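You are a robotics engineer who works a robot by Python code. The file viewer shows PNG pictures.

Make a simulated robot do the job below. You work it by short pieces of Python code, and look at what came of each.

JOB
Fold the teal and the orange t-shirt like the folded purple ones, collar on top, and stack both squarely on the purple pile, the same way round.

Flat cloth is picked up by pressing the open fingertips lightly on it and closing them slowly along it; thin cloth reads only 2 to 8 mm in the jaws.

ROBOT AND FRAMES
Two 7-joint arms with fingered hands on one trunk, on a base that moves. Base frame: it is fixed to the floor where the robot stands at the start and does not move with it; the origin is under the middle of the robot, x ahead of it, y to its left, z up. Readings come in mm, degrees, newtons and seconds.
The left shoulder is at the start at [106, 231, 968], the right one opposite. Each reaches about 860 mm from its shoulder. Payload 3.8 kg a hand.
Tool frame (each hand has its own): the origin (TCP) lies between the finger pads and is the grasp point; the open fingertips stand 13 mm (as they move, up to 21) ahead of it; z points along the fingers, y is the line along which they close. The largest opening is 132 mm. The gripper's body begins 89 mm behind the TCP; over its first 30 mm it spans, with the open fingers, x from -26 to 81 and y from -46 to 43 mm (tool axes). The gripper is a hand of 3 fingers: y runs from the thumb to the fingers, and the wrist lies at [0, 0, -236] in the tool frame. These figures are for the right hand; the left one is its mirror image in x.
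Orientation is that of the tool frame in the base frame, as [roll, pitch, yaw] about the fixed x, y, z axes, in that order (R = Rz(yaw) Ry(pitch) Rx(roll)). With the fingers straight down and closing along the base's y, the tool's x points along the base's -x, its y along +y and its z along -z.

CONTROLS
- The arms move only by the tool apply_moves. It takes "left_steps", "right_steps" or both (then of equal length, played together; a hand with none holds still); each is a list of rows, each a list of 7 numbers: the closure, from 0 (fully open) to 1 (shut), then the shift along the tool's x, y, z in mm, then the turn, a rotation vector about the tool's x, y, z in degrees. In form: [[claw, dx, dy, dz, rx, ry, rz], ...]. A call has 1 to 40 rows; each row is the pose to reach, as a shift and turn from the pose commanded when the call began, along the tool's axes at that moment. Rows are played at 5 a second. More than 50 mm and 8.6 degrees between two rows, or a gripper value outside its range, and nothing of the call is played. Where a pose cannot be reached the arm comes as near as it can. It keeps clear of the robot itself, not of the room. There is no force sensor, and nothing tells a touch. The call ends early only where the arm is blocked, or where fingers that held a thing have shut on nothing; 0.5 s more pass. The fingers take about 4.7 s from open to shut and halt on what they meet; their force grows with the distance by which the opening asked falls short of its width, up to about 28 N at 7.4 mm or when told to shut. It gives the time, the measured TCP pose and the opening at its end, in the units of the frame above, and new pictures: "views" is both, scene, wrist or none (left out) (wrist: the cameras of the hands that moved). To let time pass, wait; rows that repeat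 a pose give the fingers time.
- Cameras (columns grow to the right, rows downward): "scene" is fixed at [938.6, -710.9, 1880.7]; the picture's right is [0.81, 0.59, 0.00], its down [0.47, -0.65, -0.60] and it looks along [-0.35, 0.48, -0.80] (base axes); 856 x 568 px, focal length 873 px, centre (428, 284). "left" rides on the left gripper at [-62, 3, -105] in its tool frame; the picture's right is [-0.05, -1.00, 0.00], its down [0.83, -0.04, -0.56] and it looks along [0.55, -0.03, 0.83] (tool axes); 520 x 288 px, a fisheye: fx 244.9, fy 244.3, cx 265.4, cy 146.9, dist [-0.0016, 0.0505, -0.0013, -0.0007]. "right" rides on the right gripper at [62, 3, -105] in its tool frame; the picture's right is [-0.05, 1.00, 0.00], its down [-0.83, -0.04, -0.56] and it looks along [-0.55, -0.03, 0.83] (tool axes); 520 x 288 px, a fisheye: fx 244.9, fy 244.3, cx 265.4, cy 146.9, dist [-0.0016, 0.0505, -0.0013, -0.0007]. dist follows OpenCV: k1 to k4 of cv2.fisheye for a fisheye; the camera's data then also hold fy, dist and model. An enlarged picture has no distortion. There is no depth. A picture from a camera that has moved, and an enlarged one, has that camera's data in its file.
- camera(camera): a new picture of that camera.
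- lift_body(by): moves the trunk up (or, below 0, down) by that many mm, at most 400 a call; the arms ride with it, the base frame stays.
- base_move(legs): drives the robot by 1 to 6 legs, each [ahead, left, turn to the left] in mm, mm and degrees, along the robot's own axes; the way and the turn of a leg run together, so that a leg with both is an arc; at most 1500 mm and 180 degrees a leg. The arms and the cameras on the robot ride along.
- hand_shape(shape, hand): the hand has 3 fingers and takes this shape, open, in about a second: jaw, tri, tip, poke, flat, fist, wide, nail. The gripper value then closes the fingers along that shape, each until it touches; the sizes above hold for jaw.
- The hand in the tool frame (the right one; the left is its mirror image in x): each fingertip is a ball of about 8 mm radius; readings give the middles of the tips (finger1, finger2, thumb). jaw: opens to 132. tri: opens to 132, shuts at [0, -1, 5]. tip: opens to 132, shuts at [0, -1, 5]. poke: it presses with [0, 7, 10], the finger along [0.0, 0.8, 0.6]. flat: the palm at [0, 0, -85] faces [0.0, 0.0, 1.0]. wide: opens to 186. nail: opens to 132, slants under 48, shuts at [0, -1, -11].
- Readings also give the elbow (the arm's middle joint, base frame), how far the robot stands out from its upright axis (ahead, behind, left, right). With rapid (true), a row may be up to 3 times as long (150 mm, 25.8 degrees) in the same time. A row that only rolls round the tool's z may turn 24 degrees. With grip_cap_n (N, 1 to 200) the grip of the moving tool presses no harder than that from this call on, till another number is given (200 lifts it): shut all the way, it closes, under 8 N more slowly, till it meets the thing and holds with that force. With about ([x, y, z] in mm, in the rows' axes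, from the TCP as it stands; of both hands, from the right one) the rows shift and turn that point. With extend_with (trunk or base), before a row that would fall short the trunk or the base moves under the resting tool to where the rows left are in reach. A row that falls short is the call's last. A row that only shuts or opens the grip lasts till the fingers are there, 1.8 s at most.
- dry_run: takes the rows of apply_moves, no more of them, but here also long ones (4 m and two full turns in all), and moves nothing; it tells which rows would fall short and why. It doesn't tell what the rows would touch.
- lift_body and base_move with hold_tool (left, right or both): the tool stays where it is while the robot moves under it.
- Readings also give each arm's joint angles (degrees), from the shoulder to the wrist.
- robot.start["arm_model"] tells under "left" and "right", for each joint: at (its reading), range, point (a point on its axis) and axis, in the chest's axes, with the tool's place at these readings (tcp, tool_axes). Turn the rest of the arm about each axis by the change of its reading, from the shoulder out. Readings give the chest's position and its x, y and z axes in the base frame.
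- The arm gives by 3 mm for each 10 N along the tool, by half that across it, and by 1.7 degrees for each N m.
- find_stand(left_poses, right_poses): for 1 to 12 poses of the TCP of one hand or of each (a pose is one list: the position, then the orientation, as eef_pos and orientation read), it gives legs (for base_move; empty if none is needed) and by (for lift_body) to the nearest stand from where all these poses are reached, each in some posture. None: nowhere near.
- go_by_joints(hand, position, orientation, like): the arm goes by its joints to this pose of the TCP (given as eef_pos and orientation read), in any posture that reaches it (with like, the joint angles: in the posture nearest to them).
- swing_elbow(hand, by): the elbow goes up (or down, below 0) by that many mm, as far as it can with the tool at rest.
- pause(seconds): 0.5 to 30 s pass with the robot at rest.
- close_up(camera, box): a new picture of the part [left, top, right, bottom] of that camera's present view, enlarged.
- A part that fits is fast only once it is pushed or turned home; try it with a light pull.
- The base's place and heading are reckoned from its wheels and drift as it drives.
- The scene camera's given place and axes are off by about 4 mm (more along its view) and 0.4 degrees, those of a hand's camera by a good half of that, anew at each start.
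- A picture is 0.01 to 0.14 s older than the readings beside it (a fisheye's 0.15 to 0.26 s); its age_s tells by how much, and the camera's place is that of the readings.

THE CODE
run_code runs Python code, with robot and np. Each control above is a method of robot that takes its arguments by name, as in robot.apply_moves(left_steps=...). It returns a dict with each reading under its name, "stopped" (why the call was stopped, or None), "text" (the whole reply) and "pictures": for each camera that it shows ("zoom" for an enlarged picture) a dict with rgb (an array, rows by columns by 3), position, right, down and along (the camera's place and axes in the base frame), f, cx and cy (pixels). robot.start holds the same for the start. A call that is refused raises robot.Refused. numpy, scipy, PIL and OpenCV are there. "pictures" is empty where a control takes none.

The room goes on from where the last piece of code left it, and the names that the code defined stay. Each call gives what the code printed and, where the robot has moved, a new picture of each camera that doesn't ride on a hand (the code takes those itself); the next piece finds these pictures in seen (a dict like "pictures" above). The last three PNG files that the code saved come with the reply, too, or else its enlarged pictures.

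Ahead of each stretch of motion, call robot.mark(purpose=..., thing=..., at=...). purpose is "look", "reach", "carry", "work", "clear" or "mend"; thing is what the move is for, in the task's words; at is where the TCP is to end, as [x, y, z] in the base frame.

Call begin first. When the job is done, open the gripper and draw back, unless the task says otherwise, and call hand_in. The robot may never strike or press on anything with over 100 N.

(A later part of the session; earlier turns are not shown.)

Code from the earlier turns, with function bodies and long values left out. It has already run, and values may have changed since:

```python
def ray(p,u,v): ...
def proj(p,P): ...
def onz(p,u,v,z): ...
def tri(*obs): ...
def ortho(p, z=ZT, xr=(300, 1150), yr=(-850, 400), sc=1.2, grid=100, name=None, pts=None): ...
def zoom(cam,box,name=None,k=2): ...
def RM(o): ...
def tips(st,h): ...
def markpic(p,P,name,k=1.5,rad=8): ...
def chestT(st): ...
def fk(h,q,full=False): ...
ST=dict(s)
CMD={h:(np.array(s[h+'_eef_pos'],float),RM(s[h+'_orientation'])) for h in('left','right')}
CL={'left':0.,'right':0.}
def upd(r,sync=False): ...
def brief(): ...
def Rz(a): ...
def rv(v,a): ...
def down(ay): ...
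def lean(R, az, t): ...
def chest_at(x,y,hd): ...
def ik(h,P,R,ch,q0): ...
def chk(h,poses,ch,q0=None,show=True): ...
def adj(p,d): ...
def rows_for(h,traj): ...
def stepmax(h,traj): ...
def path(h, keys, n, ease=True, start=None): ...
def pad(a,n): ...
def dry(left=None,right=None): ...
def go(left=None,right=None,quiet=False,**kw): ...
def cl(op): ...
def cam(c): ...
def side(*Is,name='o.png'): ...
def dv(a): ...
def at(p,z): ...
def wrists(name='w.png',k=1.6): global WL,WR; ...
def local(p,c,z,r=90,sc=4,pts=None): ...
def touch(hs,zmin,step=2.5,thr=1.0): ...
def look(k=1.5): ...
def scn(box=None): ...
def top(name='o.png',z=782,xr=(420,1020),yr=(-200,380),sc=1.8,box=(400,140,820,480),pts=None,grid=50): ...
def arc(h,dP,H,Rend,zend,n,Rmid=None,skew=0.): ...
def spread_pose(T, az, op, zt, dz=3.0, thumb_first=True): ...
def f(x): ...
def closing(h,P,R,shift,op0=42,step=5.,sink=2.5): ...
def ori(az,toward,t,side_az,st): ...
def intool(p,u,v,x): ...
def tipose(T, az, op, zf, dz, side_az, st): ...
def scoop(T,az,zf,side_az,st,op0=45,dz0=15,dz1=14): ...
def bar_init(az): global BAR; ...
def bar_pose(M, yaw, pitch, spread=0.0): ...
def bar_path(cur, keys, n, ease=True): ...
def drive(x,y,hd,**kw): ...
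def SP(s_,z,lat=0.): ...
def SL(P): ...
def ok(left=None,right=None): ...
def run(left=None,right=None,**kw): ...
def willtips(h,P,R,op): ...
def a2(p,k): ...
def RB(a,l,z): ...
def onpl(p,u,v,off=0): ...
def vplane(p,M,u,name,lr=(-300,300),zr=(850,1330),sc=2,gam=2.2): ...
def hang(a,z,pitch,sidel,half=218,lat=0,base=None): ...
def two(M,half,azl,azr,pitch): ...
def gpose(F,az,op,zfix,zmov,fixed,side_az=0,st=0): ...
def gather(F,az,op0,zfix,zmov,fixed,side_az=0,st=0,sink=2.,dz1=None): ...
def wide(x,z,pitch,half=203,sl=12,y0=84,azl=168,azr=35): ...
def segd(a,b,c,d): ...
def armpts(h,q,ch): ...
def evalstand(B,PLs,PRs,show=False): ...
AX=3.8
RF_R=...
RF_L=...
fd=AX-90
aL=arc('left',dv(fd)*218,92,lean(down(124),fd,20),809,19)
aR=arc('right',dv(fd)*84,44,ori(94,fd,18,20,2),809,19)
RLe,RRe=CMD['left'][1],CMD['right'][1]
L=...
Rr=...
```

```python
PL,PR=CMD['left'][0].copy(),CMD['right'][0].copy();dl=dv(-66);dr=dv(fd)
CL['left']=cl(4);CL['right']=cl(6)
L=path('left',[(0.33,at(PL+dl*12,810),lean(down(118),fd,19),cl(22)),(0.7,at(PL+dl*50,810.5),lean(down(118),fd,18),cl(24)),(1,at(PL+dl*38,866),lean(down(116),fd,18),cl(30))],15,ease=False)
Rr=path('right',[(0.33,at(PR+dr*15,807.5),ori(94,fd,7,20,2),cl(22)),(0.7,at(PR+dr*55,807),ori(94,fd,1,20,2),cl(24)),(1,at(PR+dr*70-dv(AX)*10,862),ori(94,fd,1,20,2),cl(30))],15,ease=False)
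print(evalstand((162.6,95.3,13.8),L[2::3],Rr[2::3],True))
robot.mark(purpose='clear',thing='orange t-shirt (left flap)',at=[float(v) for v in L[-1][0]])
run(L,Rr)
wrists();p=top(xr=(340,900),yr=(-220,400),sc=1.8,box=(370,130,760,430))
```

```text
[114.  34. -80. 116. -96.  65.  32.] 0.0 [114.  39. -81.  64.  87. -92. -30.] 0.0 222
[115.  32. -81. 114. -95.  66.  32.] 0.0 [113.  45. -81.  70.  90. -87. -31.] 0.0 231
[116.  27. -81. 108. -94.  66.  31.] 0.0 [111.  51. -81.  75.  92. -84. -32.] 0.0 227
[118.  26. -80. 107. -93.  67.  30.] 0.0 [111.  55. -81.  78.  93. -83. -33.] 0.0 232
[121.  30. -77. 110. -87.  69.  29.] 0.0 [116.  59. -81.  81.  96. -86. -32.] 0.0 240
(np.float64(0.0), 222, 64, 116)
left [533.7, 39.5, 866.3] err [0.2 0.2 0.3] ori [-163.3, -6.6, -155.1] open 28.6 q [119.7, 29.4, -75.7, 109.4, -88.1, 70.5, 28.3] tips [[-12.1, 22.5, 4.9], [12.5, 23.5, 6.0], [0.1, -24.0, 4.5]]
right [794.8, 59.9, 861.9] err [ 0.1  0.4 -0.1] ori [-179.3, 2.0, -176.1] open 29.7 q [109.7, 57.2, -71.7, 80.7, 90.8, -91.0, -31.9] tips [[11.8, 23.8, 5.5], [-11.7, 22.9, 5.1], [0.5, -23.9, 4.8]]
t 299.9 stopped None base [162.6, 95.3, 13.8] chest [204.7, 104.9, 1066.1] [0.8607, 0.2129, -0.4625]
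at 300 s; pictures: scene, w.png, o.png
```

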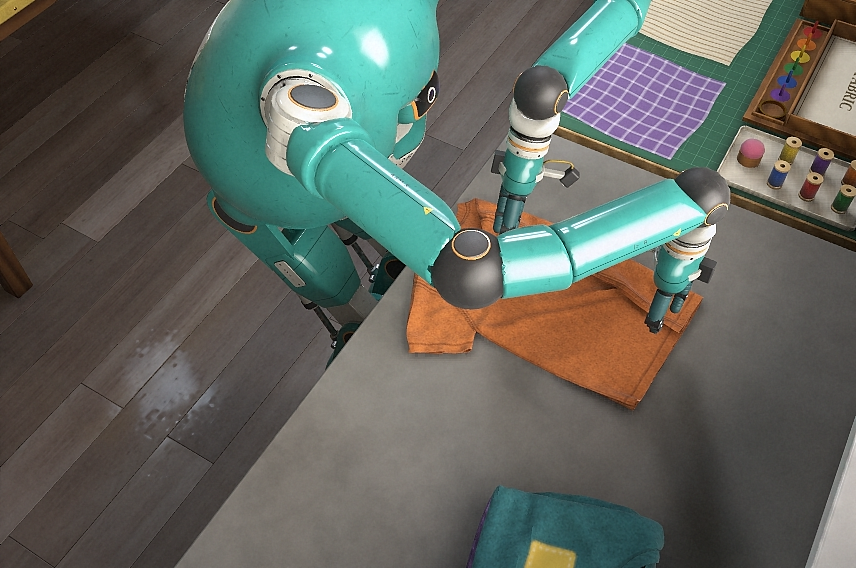

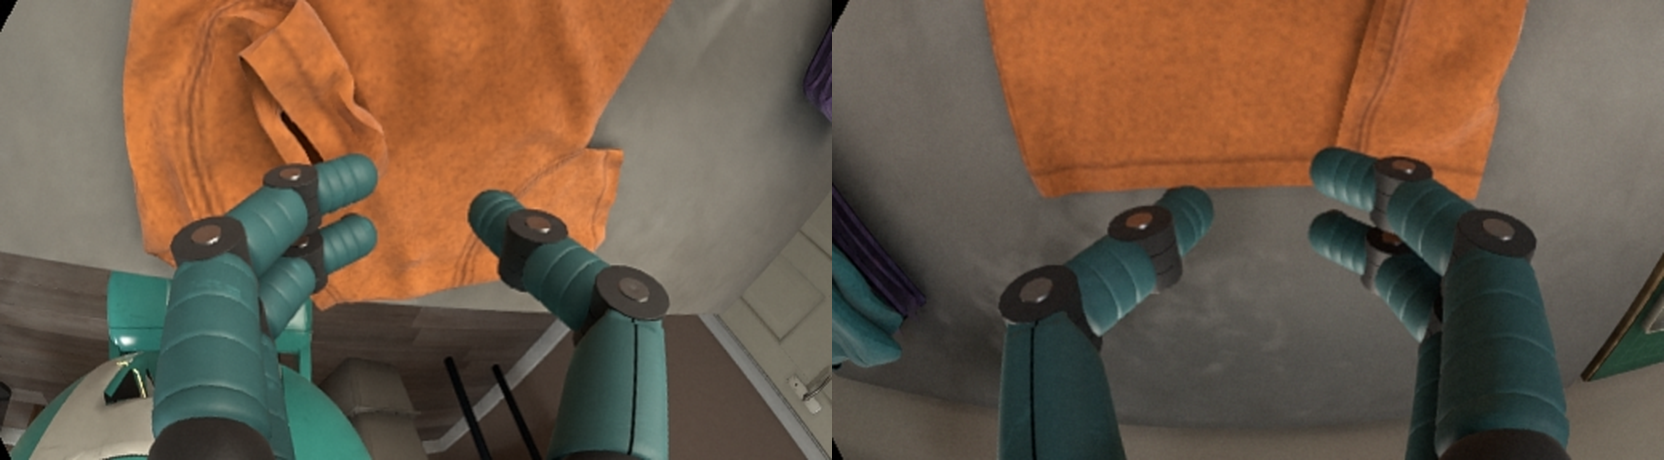

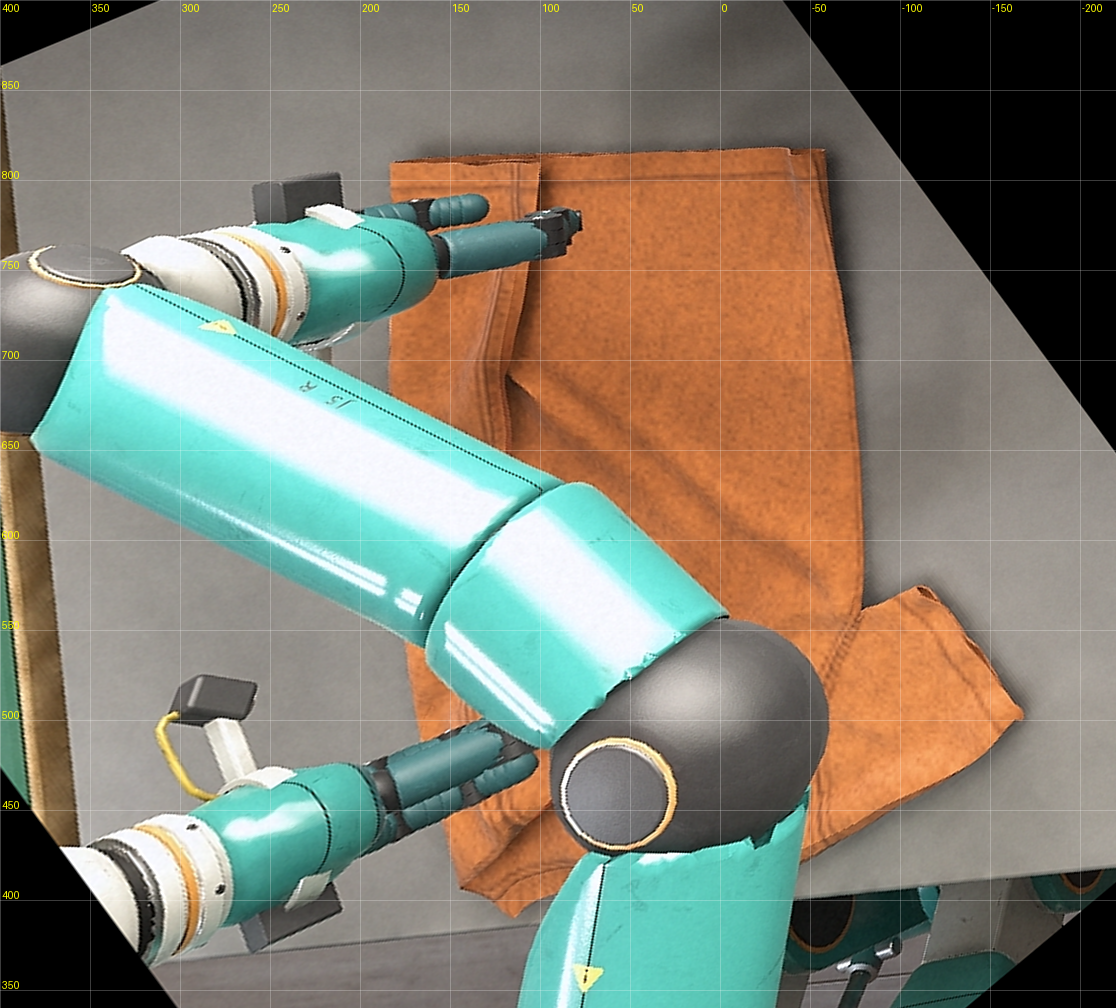

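```python
zl=zoom('left',[60,0,270,200],'z1.png',1.8)
ortho(WL,798,(400,620),(-20,200),4,grid=20,name='o.png',pts=tips(ST,'left'))
```

```text
at 300 s; pictures: z1.png, o.png
```

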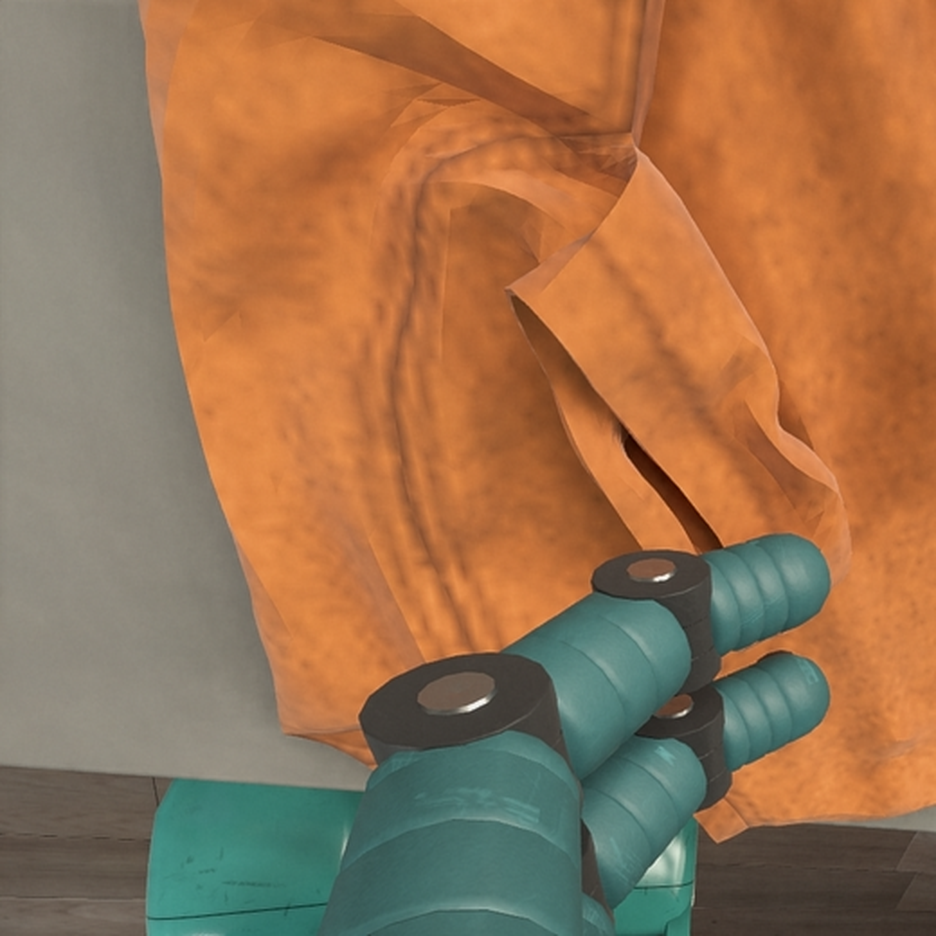

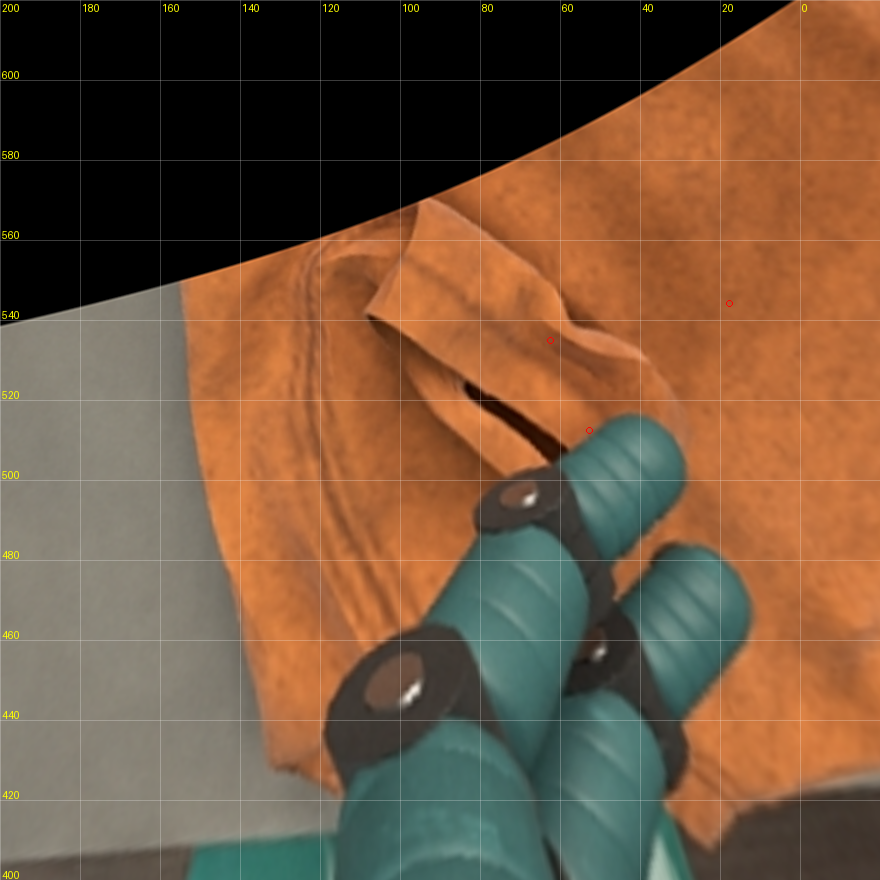

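```python
FLp=np.array([478,107,0.]);aLz=136
sL=[gpose(FLp,aLz,o,793.5,798.5,'fingers') for o in np.linspace(14,104,19)]
L=path('left',[(0.6,sL[0][0]+[4,-6,44],lean(down(132),fd,0.1),cl(14)),(1,)+sL[0]],12)
Rr=path('right',[(0.5,(715,-50,885),down(105),cl(36)),(1,(600,-135,880),down(120),cl(40))],12)
robot.mark(purpose='mend',thing='orange t-shirt (smooth the curled left cuff)',at=[float(v) for v in sL[-1][0]])
run(L,Rr,quiet=True)
zoom('left',[165,30,385,250],'z0.png',1.2)
run(sL)
wrists();p=top(xr=(340,900),yr=(-220,400),sc=1.8,box=(370,130,760,430))
```

```text
left [521.9, 65.7, 800.4] err [ 0.6  0.5 -0.1] ori [-178.1, 0.0, -133.8] open 103.2 q [122.2, 21.5, -85.4, 105.4, -90.0, 77.7, 52.3] tips [[-12.3, 58.8, 5.7], [11.2, 58.8, 5.5], [0.6, -61.0, 3.7]]
right [600.5, -134.5, 879.5] err [ 0.5  0.5 -0.5] ori [-179.9, -0.2, -150.0] open 38.4 q [94.4, 107.0, -62.2, 133.4, 103.4, -82.3, -54.9] tips [[11.5, 28.1, 4.6], [-11.8, 27.3, 6.0], [-0.3, -29.2, 4.1]]
t 307.7 stopped None base [162.6, 95.3, 13.8] chest [204.7, 105.2, 1064.7] [0.8596, 0.2126, -0.4647]
at 308 s; pictures: scene, z0.png, w.png, o.png
```

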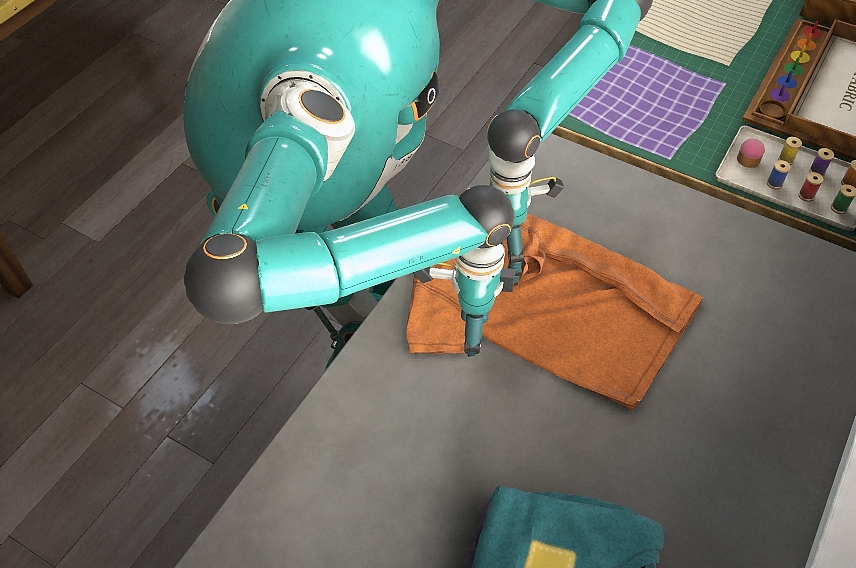

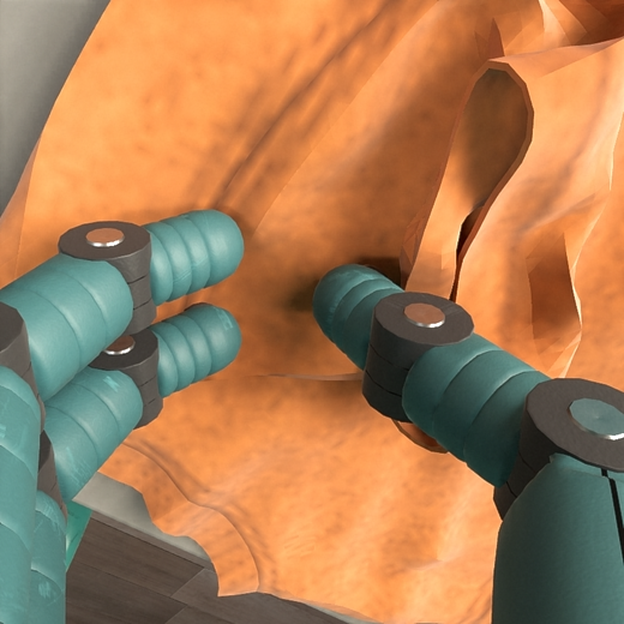

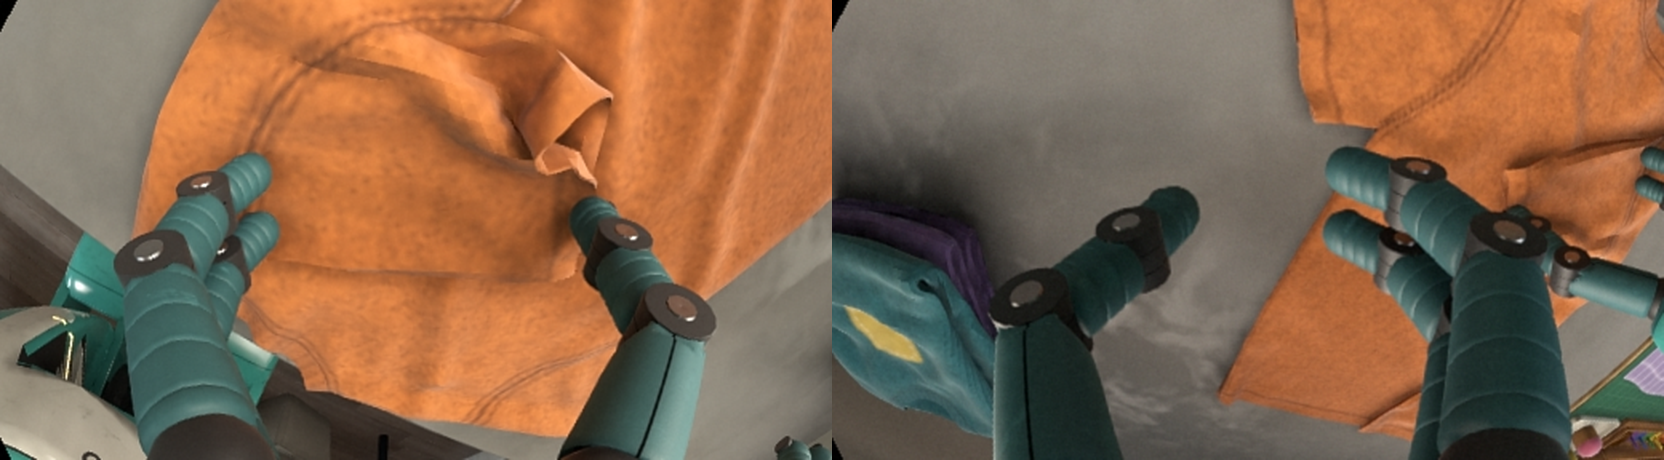

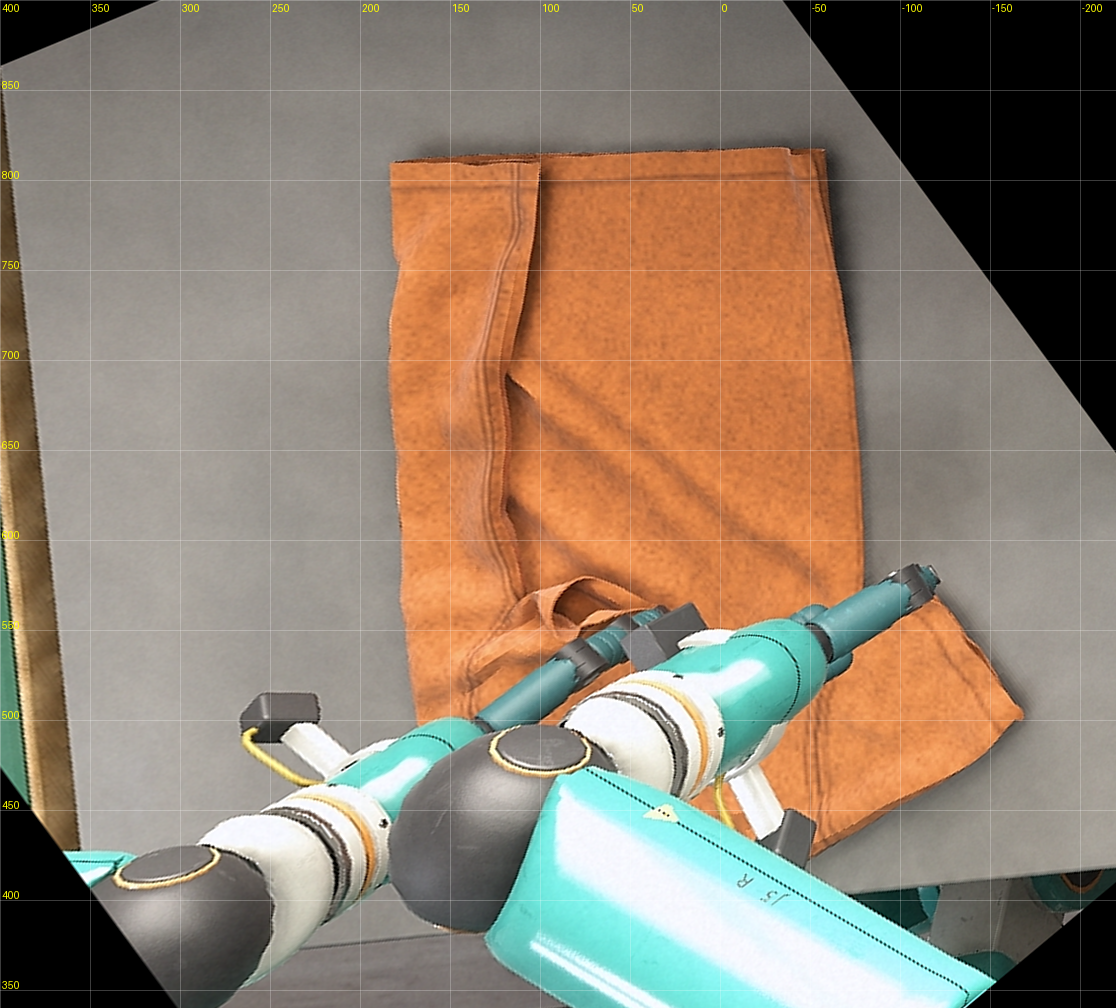

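```python
o=np.array([13,-3,0])
RF_R2=[(np.array(P)+o,R) for P,R in RF_R];RF_L2=[(np.array(P)+o,R) for P,R in RF_L]
for B in[(172,-20,-8),(172,-40,-6),(176,-50,-4),(165,-10,-12)]: print(B,evalstand(B,RF_L2,RF_R2))
PL=CMD['left'][0].copy()
L=path('left',[(0.22,PL+[0,0,34],CMD['left'][1],CL['left']),(1,(700,250,885),down(114),cl(48))],14,ease=False)
robot.mark(purpose='reach',thing='orange t-shirt (right cuff and right hem corner)',at=[803,-52,794])
run(L,quiet=True)
drive(174,-38,-6,hold_tool='right')
upd(robot.camera(camera='scene'),True)
wrists();p=top(xr=(340,900),yr=(-220,400),sc=1.8,box=(370,130,760,430))
```

```text
(172, -20, -8) (np.float64(0.0), 157, 56, 124)
(172, -40, -6) (np.float64(0.0), 151, 56, 124)
(176, -50, -4) (np.float64(0.0), 148, 56, 126)
(165, -10, -12) (np.float64(0.0), 158, 59, 119)
left [731.7, -81.9, 884.7] err [0. 0. 0.] ori [-179.9, 0.1, -177.0] open 47.0 q [121.5, 40.3, -79.4, 79.0, -81.3, 89.2, -14.8] tips [[-12.7, 31.9, 4.5], [11.4, 31.4, 4.4], [0.5, -32.6, 4.6]]
right [597.6, -140.2, 879.5] err [0. 0. 0.] ori [-179.9, -0.3, -151.3] open 38.4 q [112.8, 50.6, -68.6, 112.9, 95.5, -93.9, -38.0] tips [[11.5, 28.1, 4.6], [-11.8, 27.3, 6.0], [-0.3, -29.2, 4.1]]
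t 314.5 stopped None base [178.6, -35.5, -7.1] chest [216.9, -40.3, 1065.4] [0.8792, -0.1096, -0.4636]
at 314 s; pictures: scene, w.png, o.png
```

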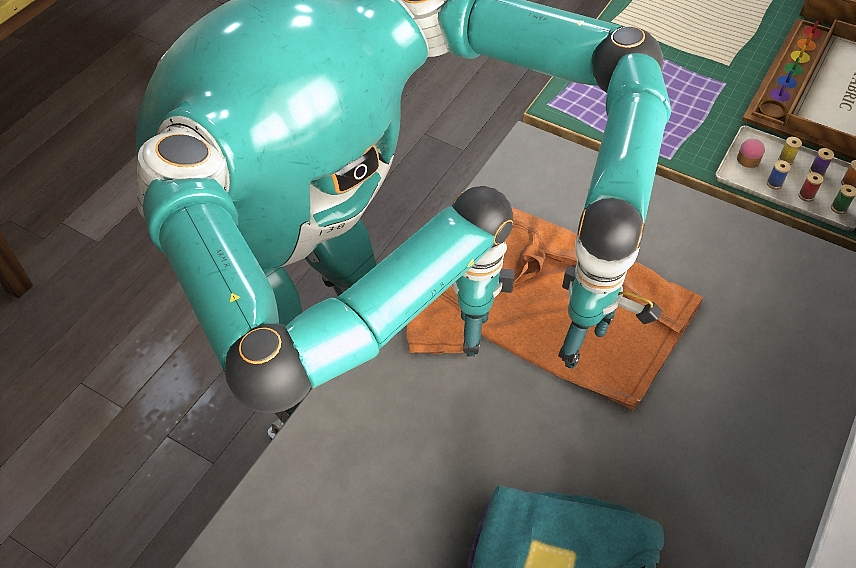

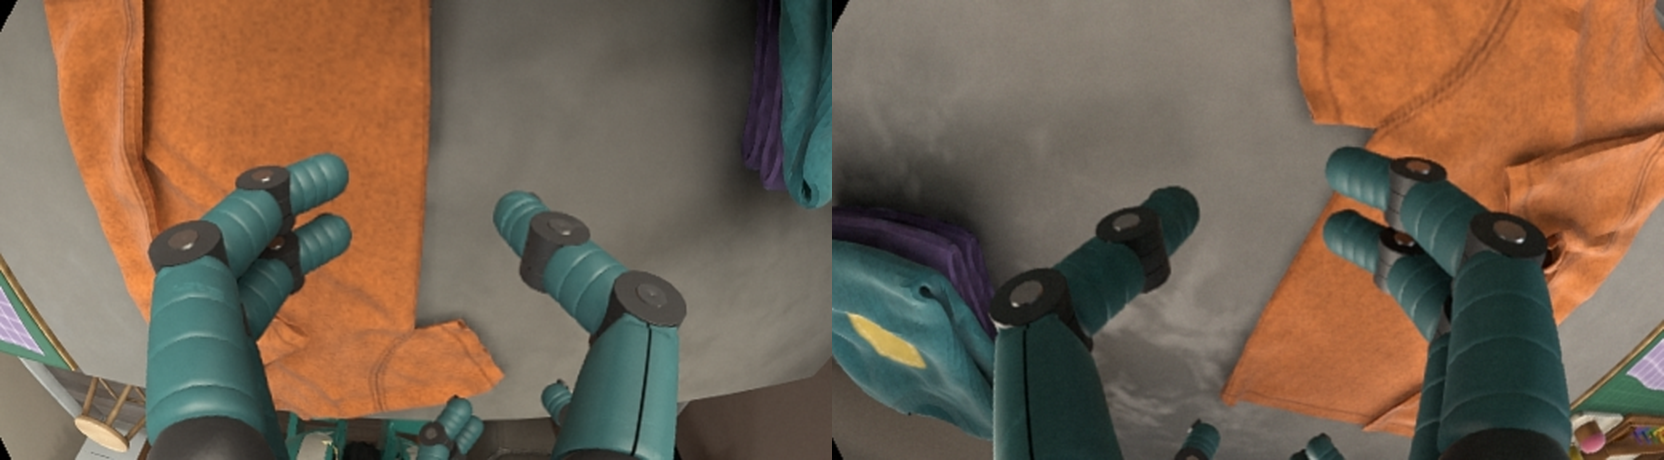

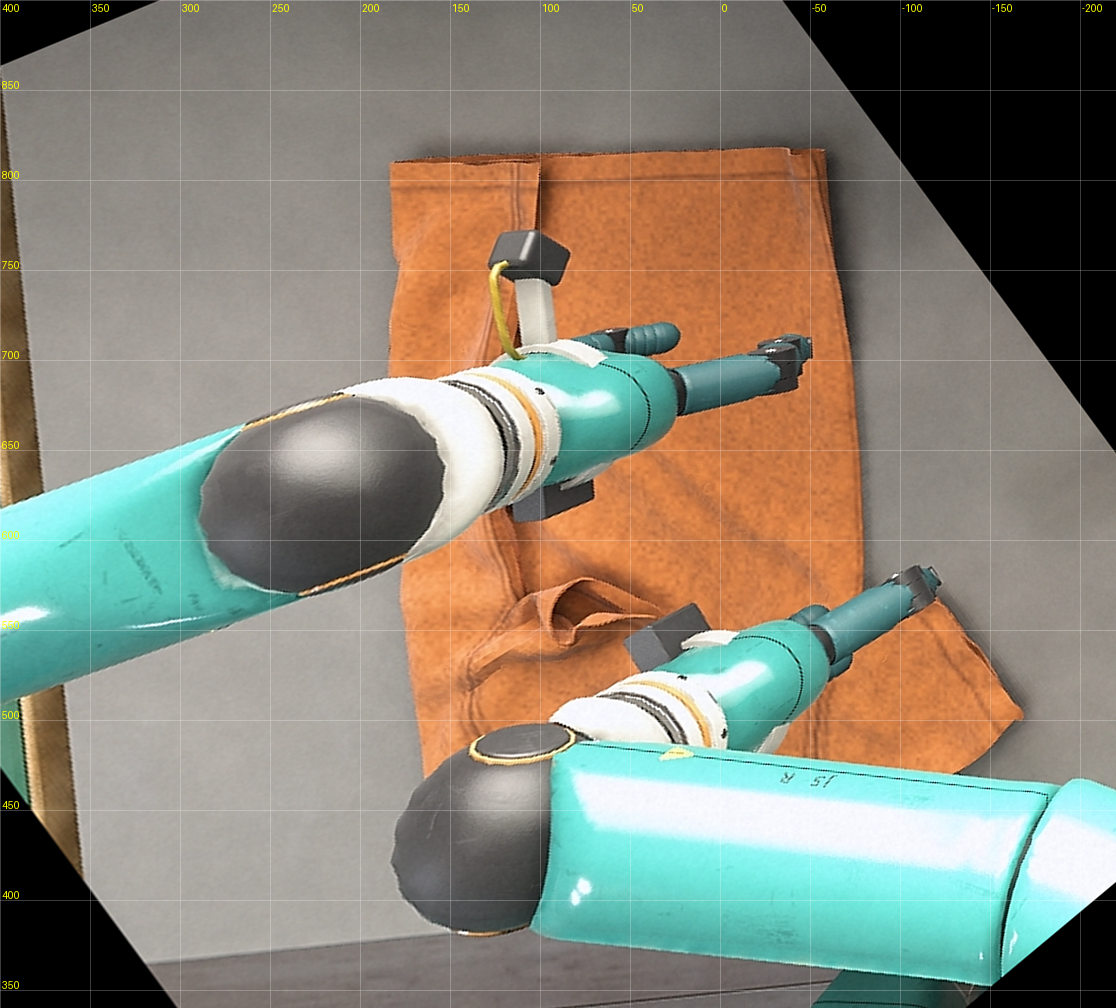

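```python
gL=np.array([800,-48,0.]);gR=np.array([530,-137,0.]);aLz,aRz=98,126
RL=ori(aLz,aLz,4,-20,3);RR=lean(down(aRz),aRz,4)
L=path('left',[(0.65,at(gL+[-12,-6,0],858),RL,cl(42)),(1,at(gL,828),RL,cl(42))],8)
Rr=path('right',[(0.65,at(gR+[12,0,0],858),RR,cl(42)),(1,at(gR,830),RR,cl(42))],8)
run(L,Rr)
wrists();side(local(WL,gL,785,pts=tips(ST,'left')),local(WR,gR,788,pts=tips(ST,'right')));p=top('o2.png',xr=(340,900),yr=(-220,400),sc=1.8,box=(370,130,760,430))
```

```text
left [799.8, -48.3, 827.4] err [-0.2 -0.3 -0.6] ori [177.2, 2.7, -172.2] open 41.9 q [117.1, 36.9, -83.2, 64.7, -86.9, 85.9, -21.9] tips [[-12.6, 28.6, 4.5], [11.4, 29.6, 5.6], [0.7, -31.9, 5.2]]
right [529.9, -137.5, 829.9] err [-0.1 -0.5 -0.1] ori [175.9, 0.1, -144.0] open 40.0 q [105.0, 52.7, -69.2, 126.8, 91.1, -88.2, -35.9] tips [[11.5, 28.1, 4.6], [-12.0, 27.3, 5.9], [0.8, -30.5, 4.0]]
t 316.5 stopped None base [178.6, -35.7, -7.1] chest [216.9, -40.8, 1065.4] [0.8792, -0.1096, -0.4637]
at 316 s; pictures: scene, w.png, o.png, o2.png
```

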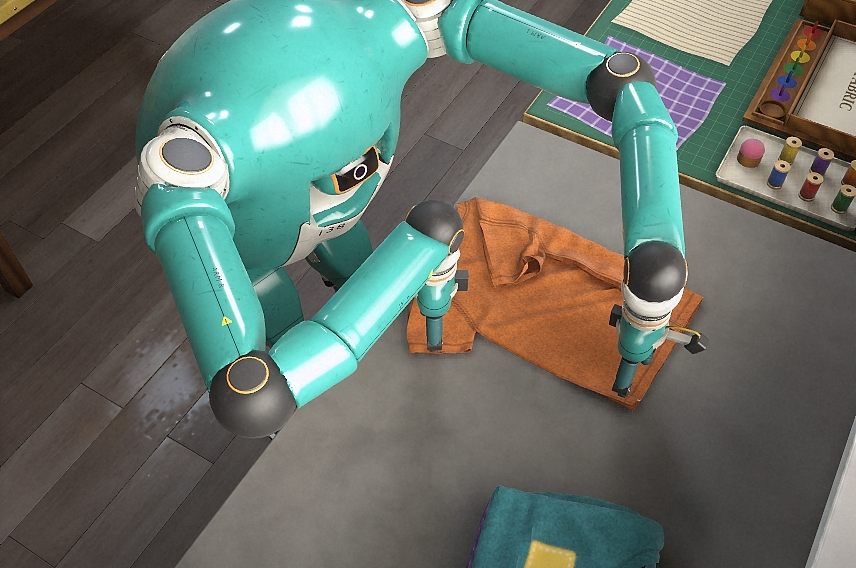

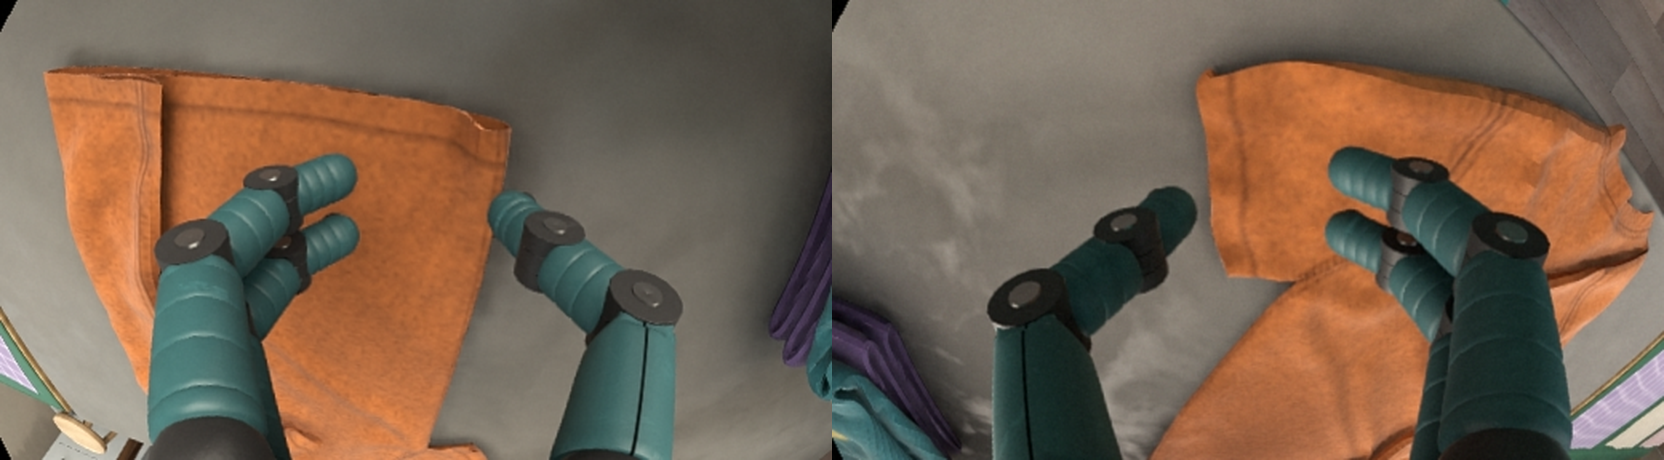

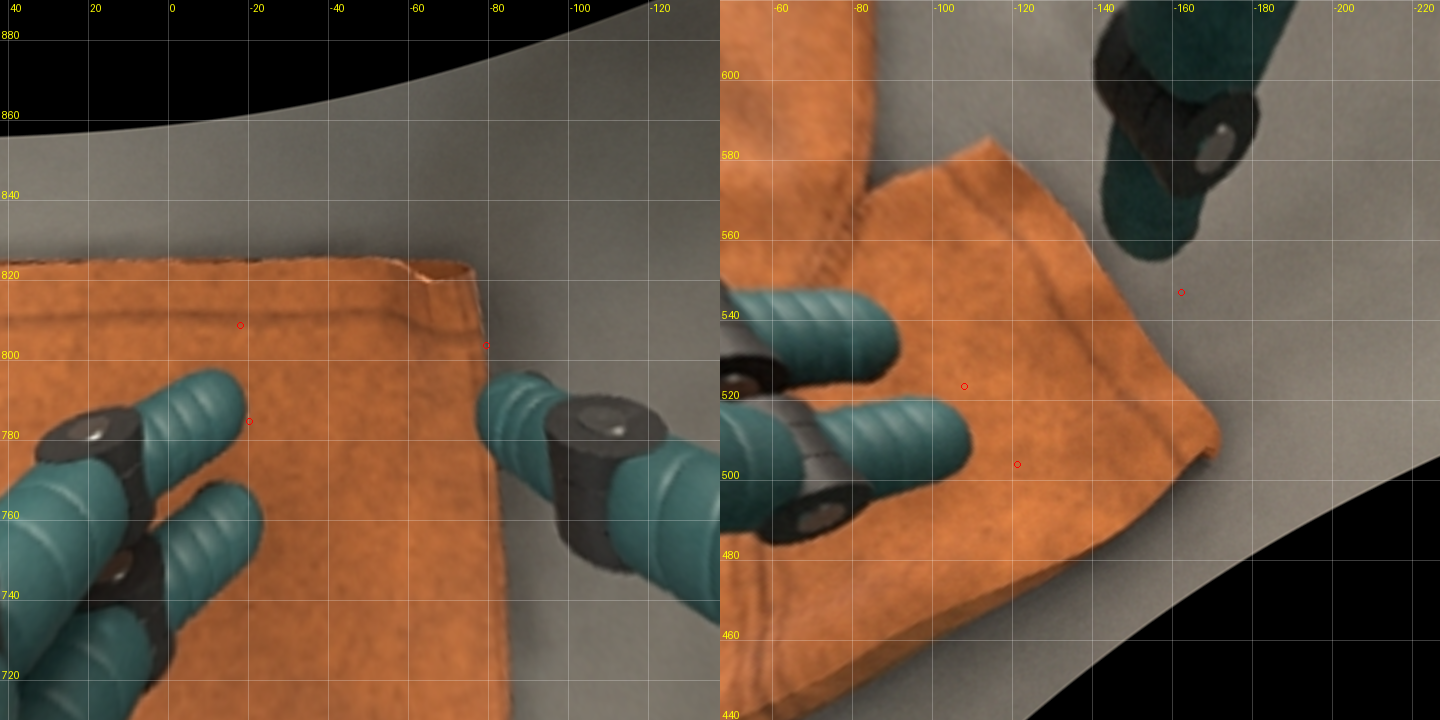

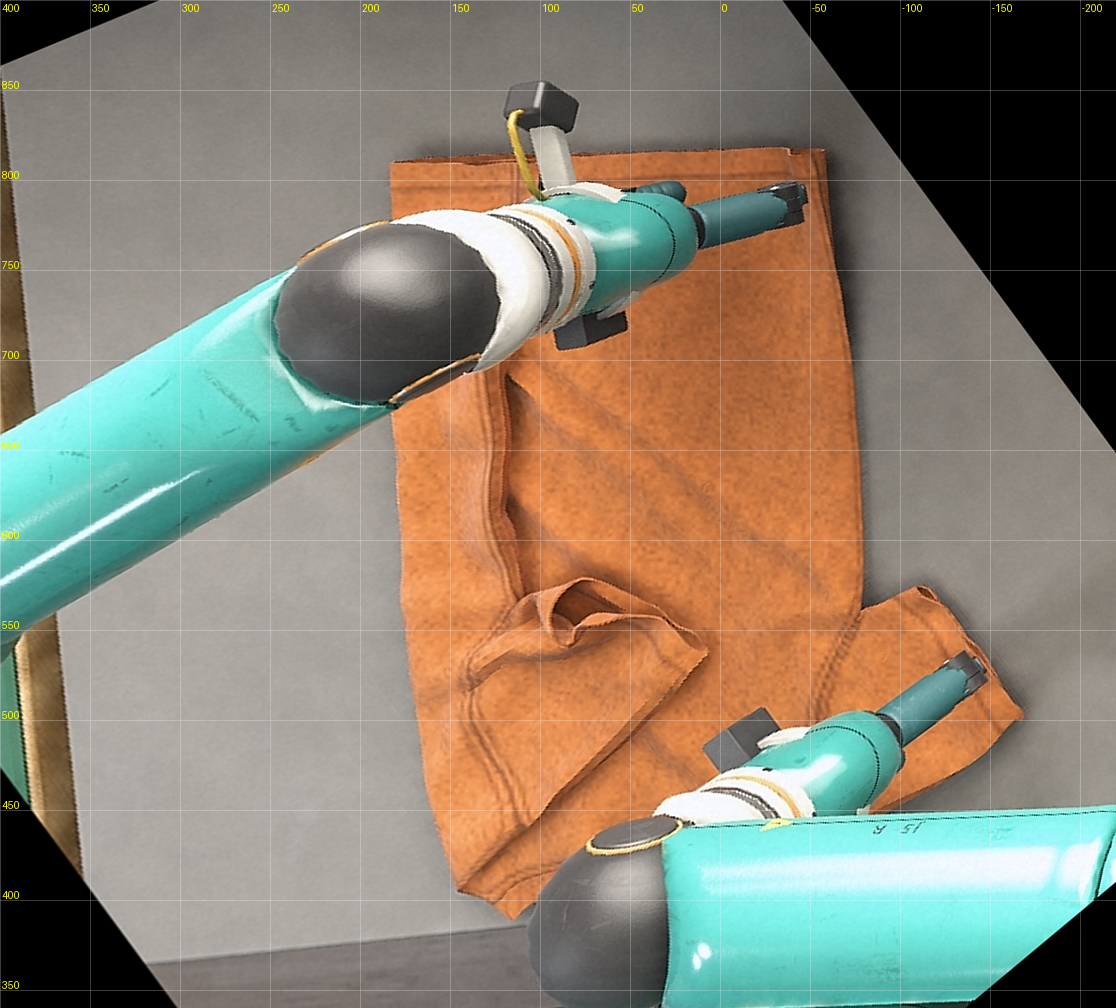

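```python
aLz,aRz=97,127
FL=np.array([792,-31,0.]);FR=np.array([510,-112,0.])
pL=gpose(FL,aLz,42,790.5,786.3,'fingers',-20,1.5);pR=gpose(FR,aRz,42,794.5,790,'fingers')
print(willtips('left',pL[0],pL[1],42).round(1),willtips('right',pR[0],pR[1],42).round(1))
run(path('left',[(0.5,pL[0]+[0,0,20],pL[1],pL[2]),(1,)+pL],6),path('right',[(0.5,pR[0]+[0,0,20],pR[1],pR[2]),(1,)+pR],6))
print(tips(ST,'left').round(1),tips(ST,'right').round(1));look()
```

```text
[[780.1 -32.5 790.2]
 [803.9 -29.5 790.8]
 [799.2 -89.3 787. ]] [[ 500.4 -119.2  794.5]
 [ 519.6 -104.8  794.5]
 [ 545.3 -158.8  790. ]]
left [795.5, -61.6, 795.0] err [-0.1 -1.1  1.8] ori [175.8, 1.3, -173.0] open 41.9 q [115.1, 32.2, -84.2, 59.5, -87.5, 85.2, -23.7] tips [[-12.6, 28.6, 4.5], [11.4, 29.6, 5.6], [0.2, -29.7, 4.1]]
right [528.4, -136.6, 798.4] err [ 0.5 -0.8  1.7] ori [175.2, 0.2, -143.1] open 40.2 q [101.3, 52.0, -71.4, 126.3, 86.5, -85.9, -37.6] tips [[11.5, 28.1, 4.6], [-12.0, 27.3, 5.9], [-0.4, -28.8, 2.9]]
t 318.3 stopped None base [178.6, -35.7, -7.1] chest [216.5, -40.7, 1065.4] [0.8795, -0.1096, -0.4631]
[[804.5 -31.4 792.9]
 [780.6 -33.3 791.3]
 [799.  -90.7 788.7]] [[ 502.2 -120.8  796.1]
 [ 521.4 -107.2  794.8]
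 [ 545.8 -159.1  793.1]]
at 318 s; pictures: scene, w.png
```

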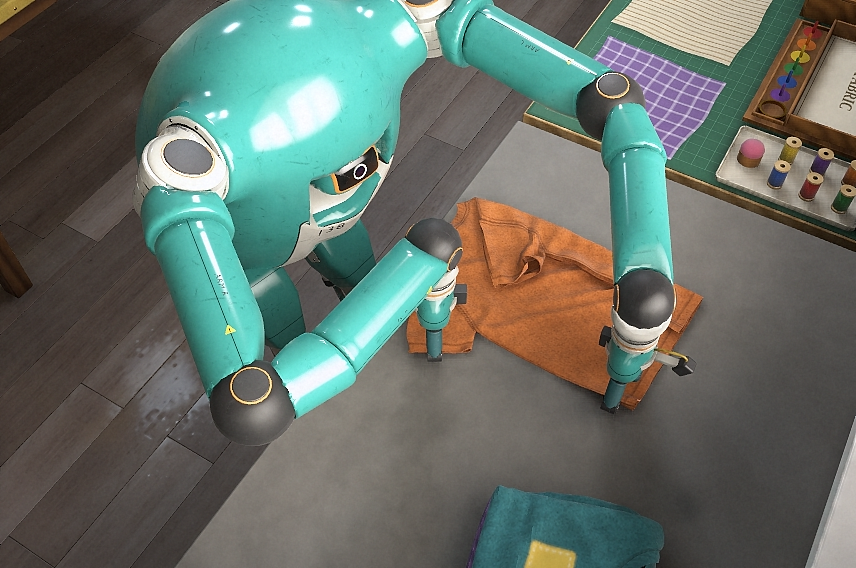

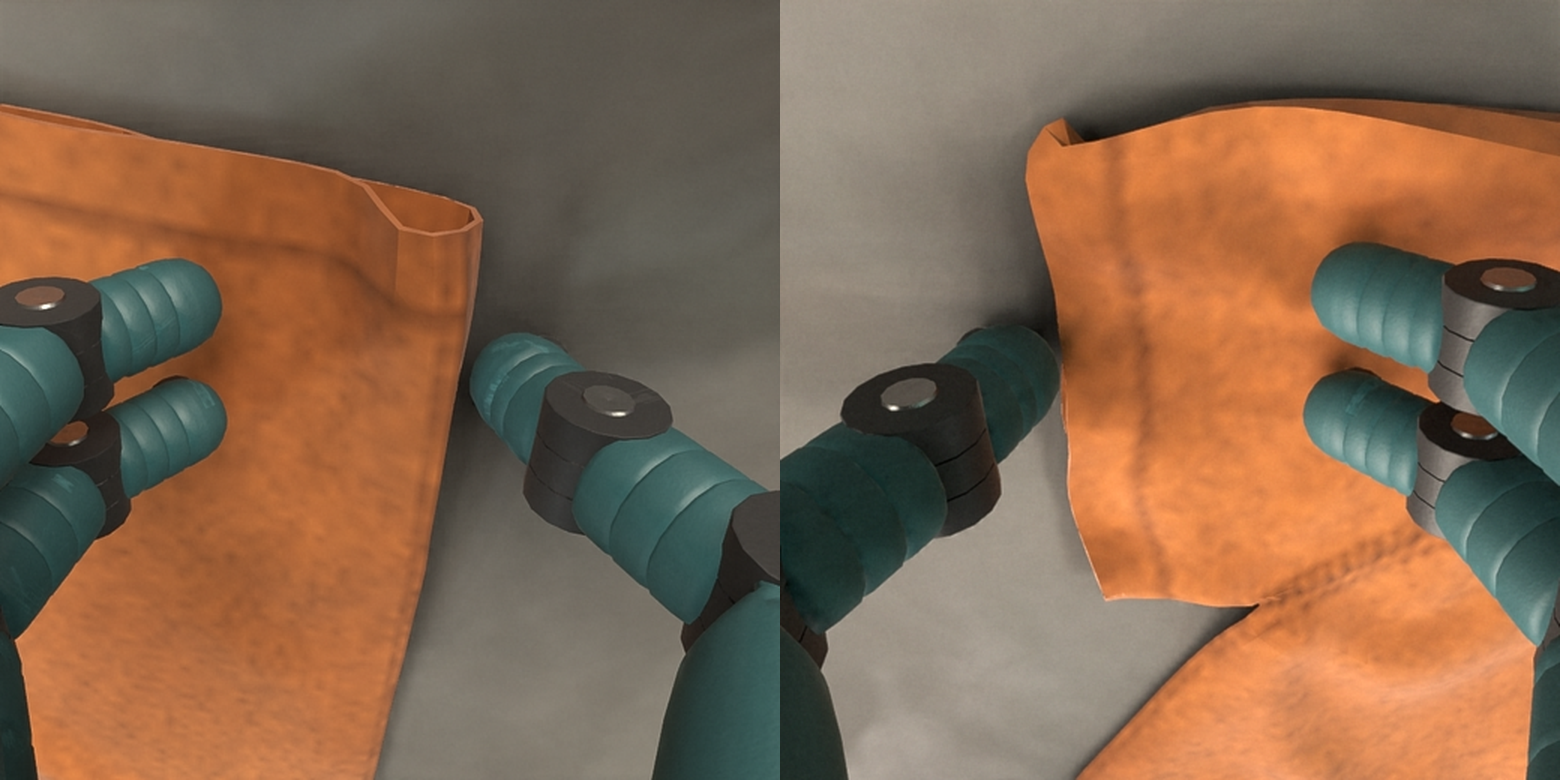

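```python
run(closing('left',pL[0]+[0,0,0.3],pL[1],dv(aLz)*17,42,sink=2.5),closing('right',pR[0]+[0,0,0.5],pR[1],dv(aRz)*17,42,sink=2.5))
look();p=top(xr=(340,900),yr=(-220,400),sc=1.8,box=(370,130,760,430))
```

```text
left [793.4, -44.6, 792.0] err [-0.1 -1.   1. ] ori [175.5, 1.3, -173.0] open 5.5 q [114.2, 35.2, -84.4, 63.2, -87.8, 84.7, -23.1] tips [[-12.5, 6.3, 2.7], [12.2, 7.0, 4.2], [0.3, -3.4, 0.4]]
right [517.5, -122.7, 796.1] err [-0.2 -0.5  1.4] ori [174.7, 0.2, -143.1] open 7.1 q [101.9, 49.8, -72.7, 127.0, 86.0, -85.2, -34.6] tips [[11.9, 7.6, 2.7], [-11.7, 4.9, 3.0], [-0.3, -4.0, 0.6]]
t 320.5 stopped None base [178.6, -35.7, -7.1] chest [216.4, -40.9, 1066.3] [0.88, -0.1096, -0.4622]
at 321 s; pictures: scene, w.png, o.png
```

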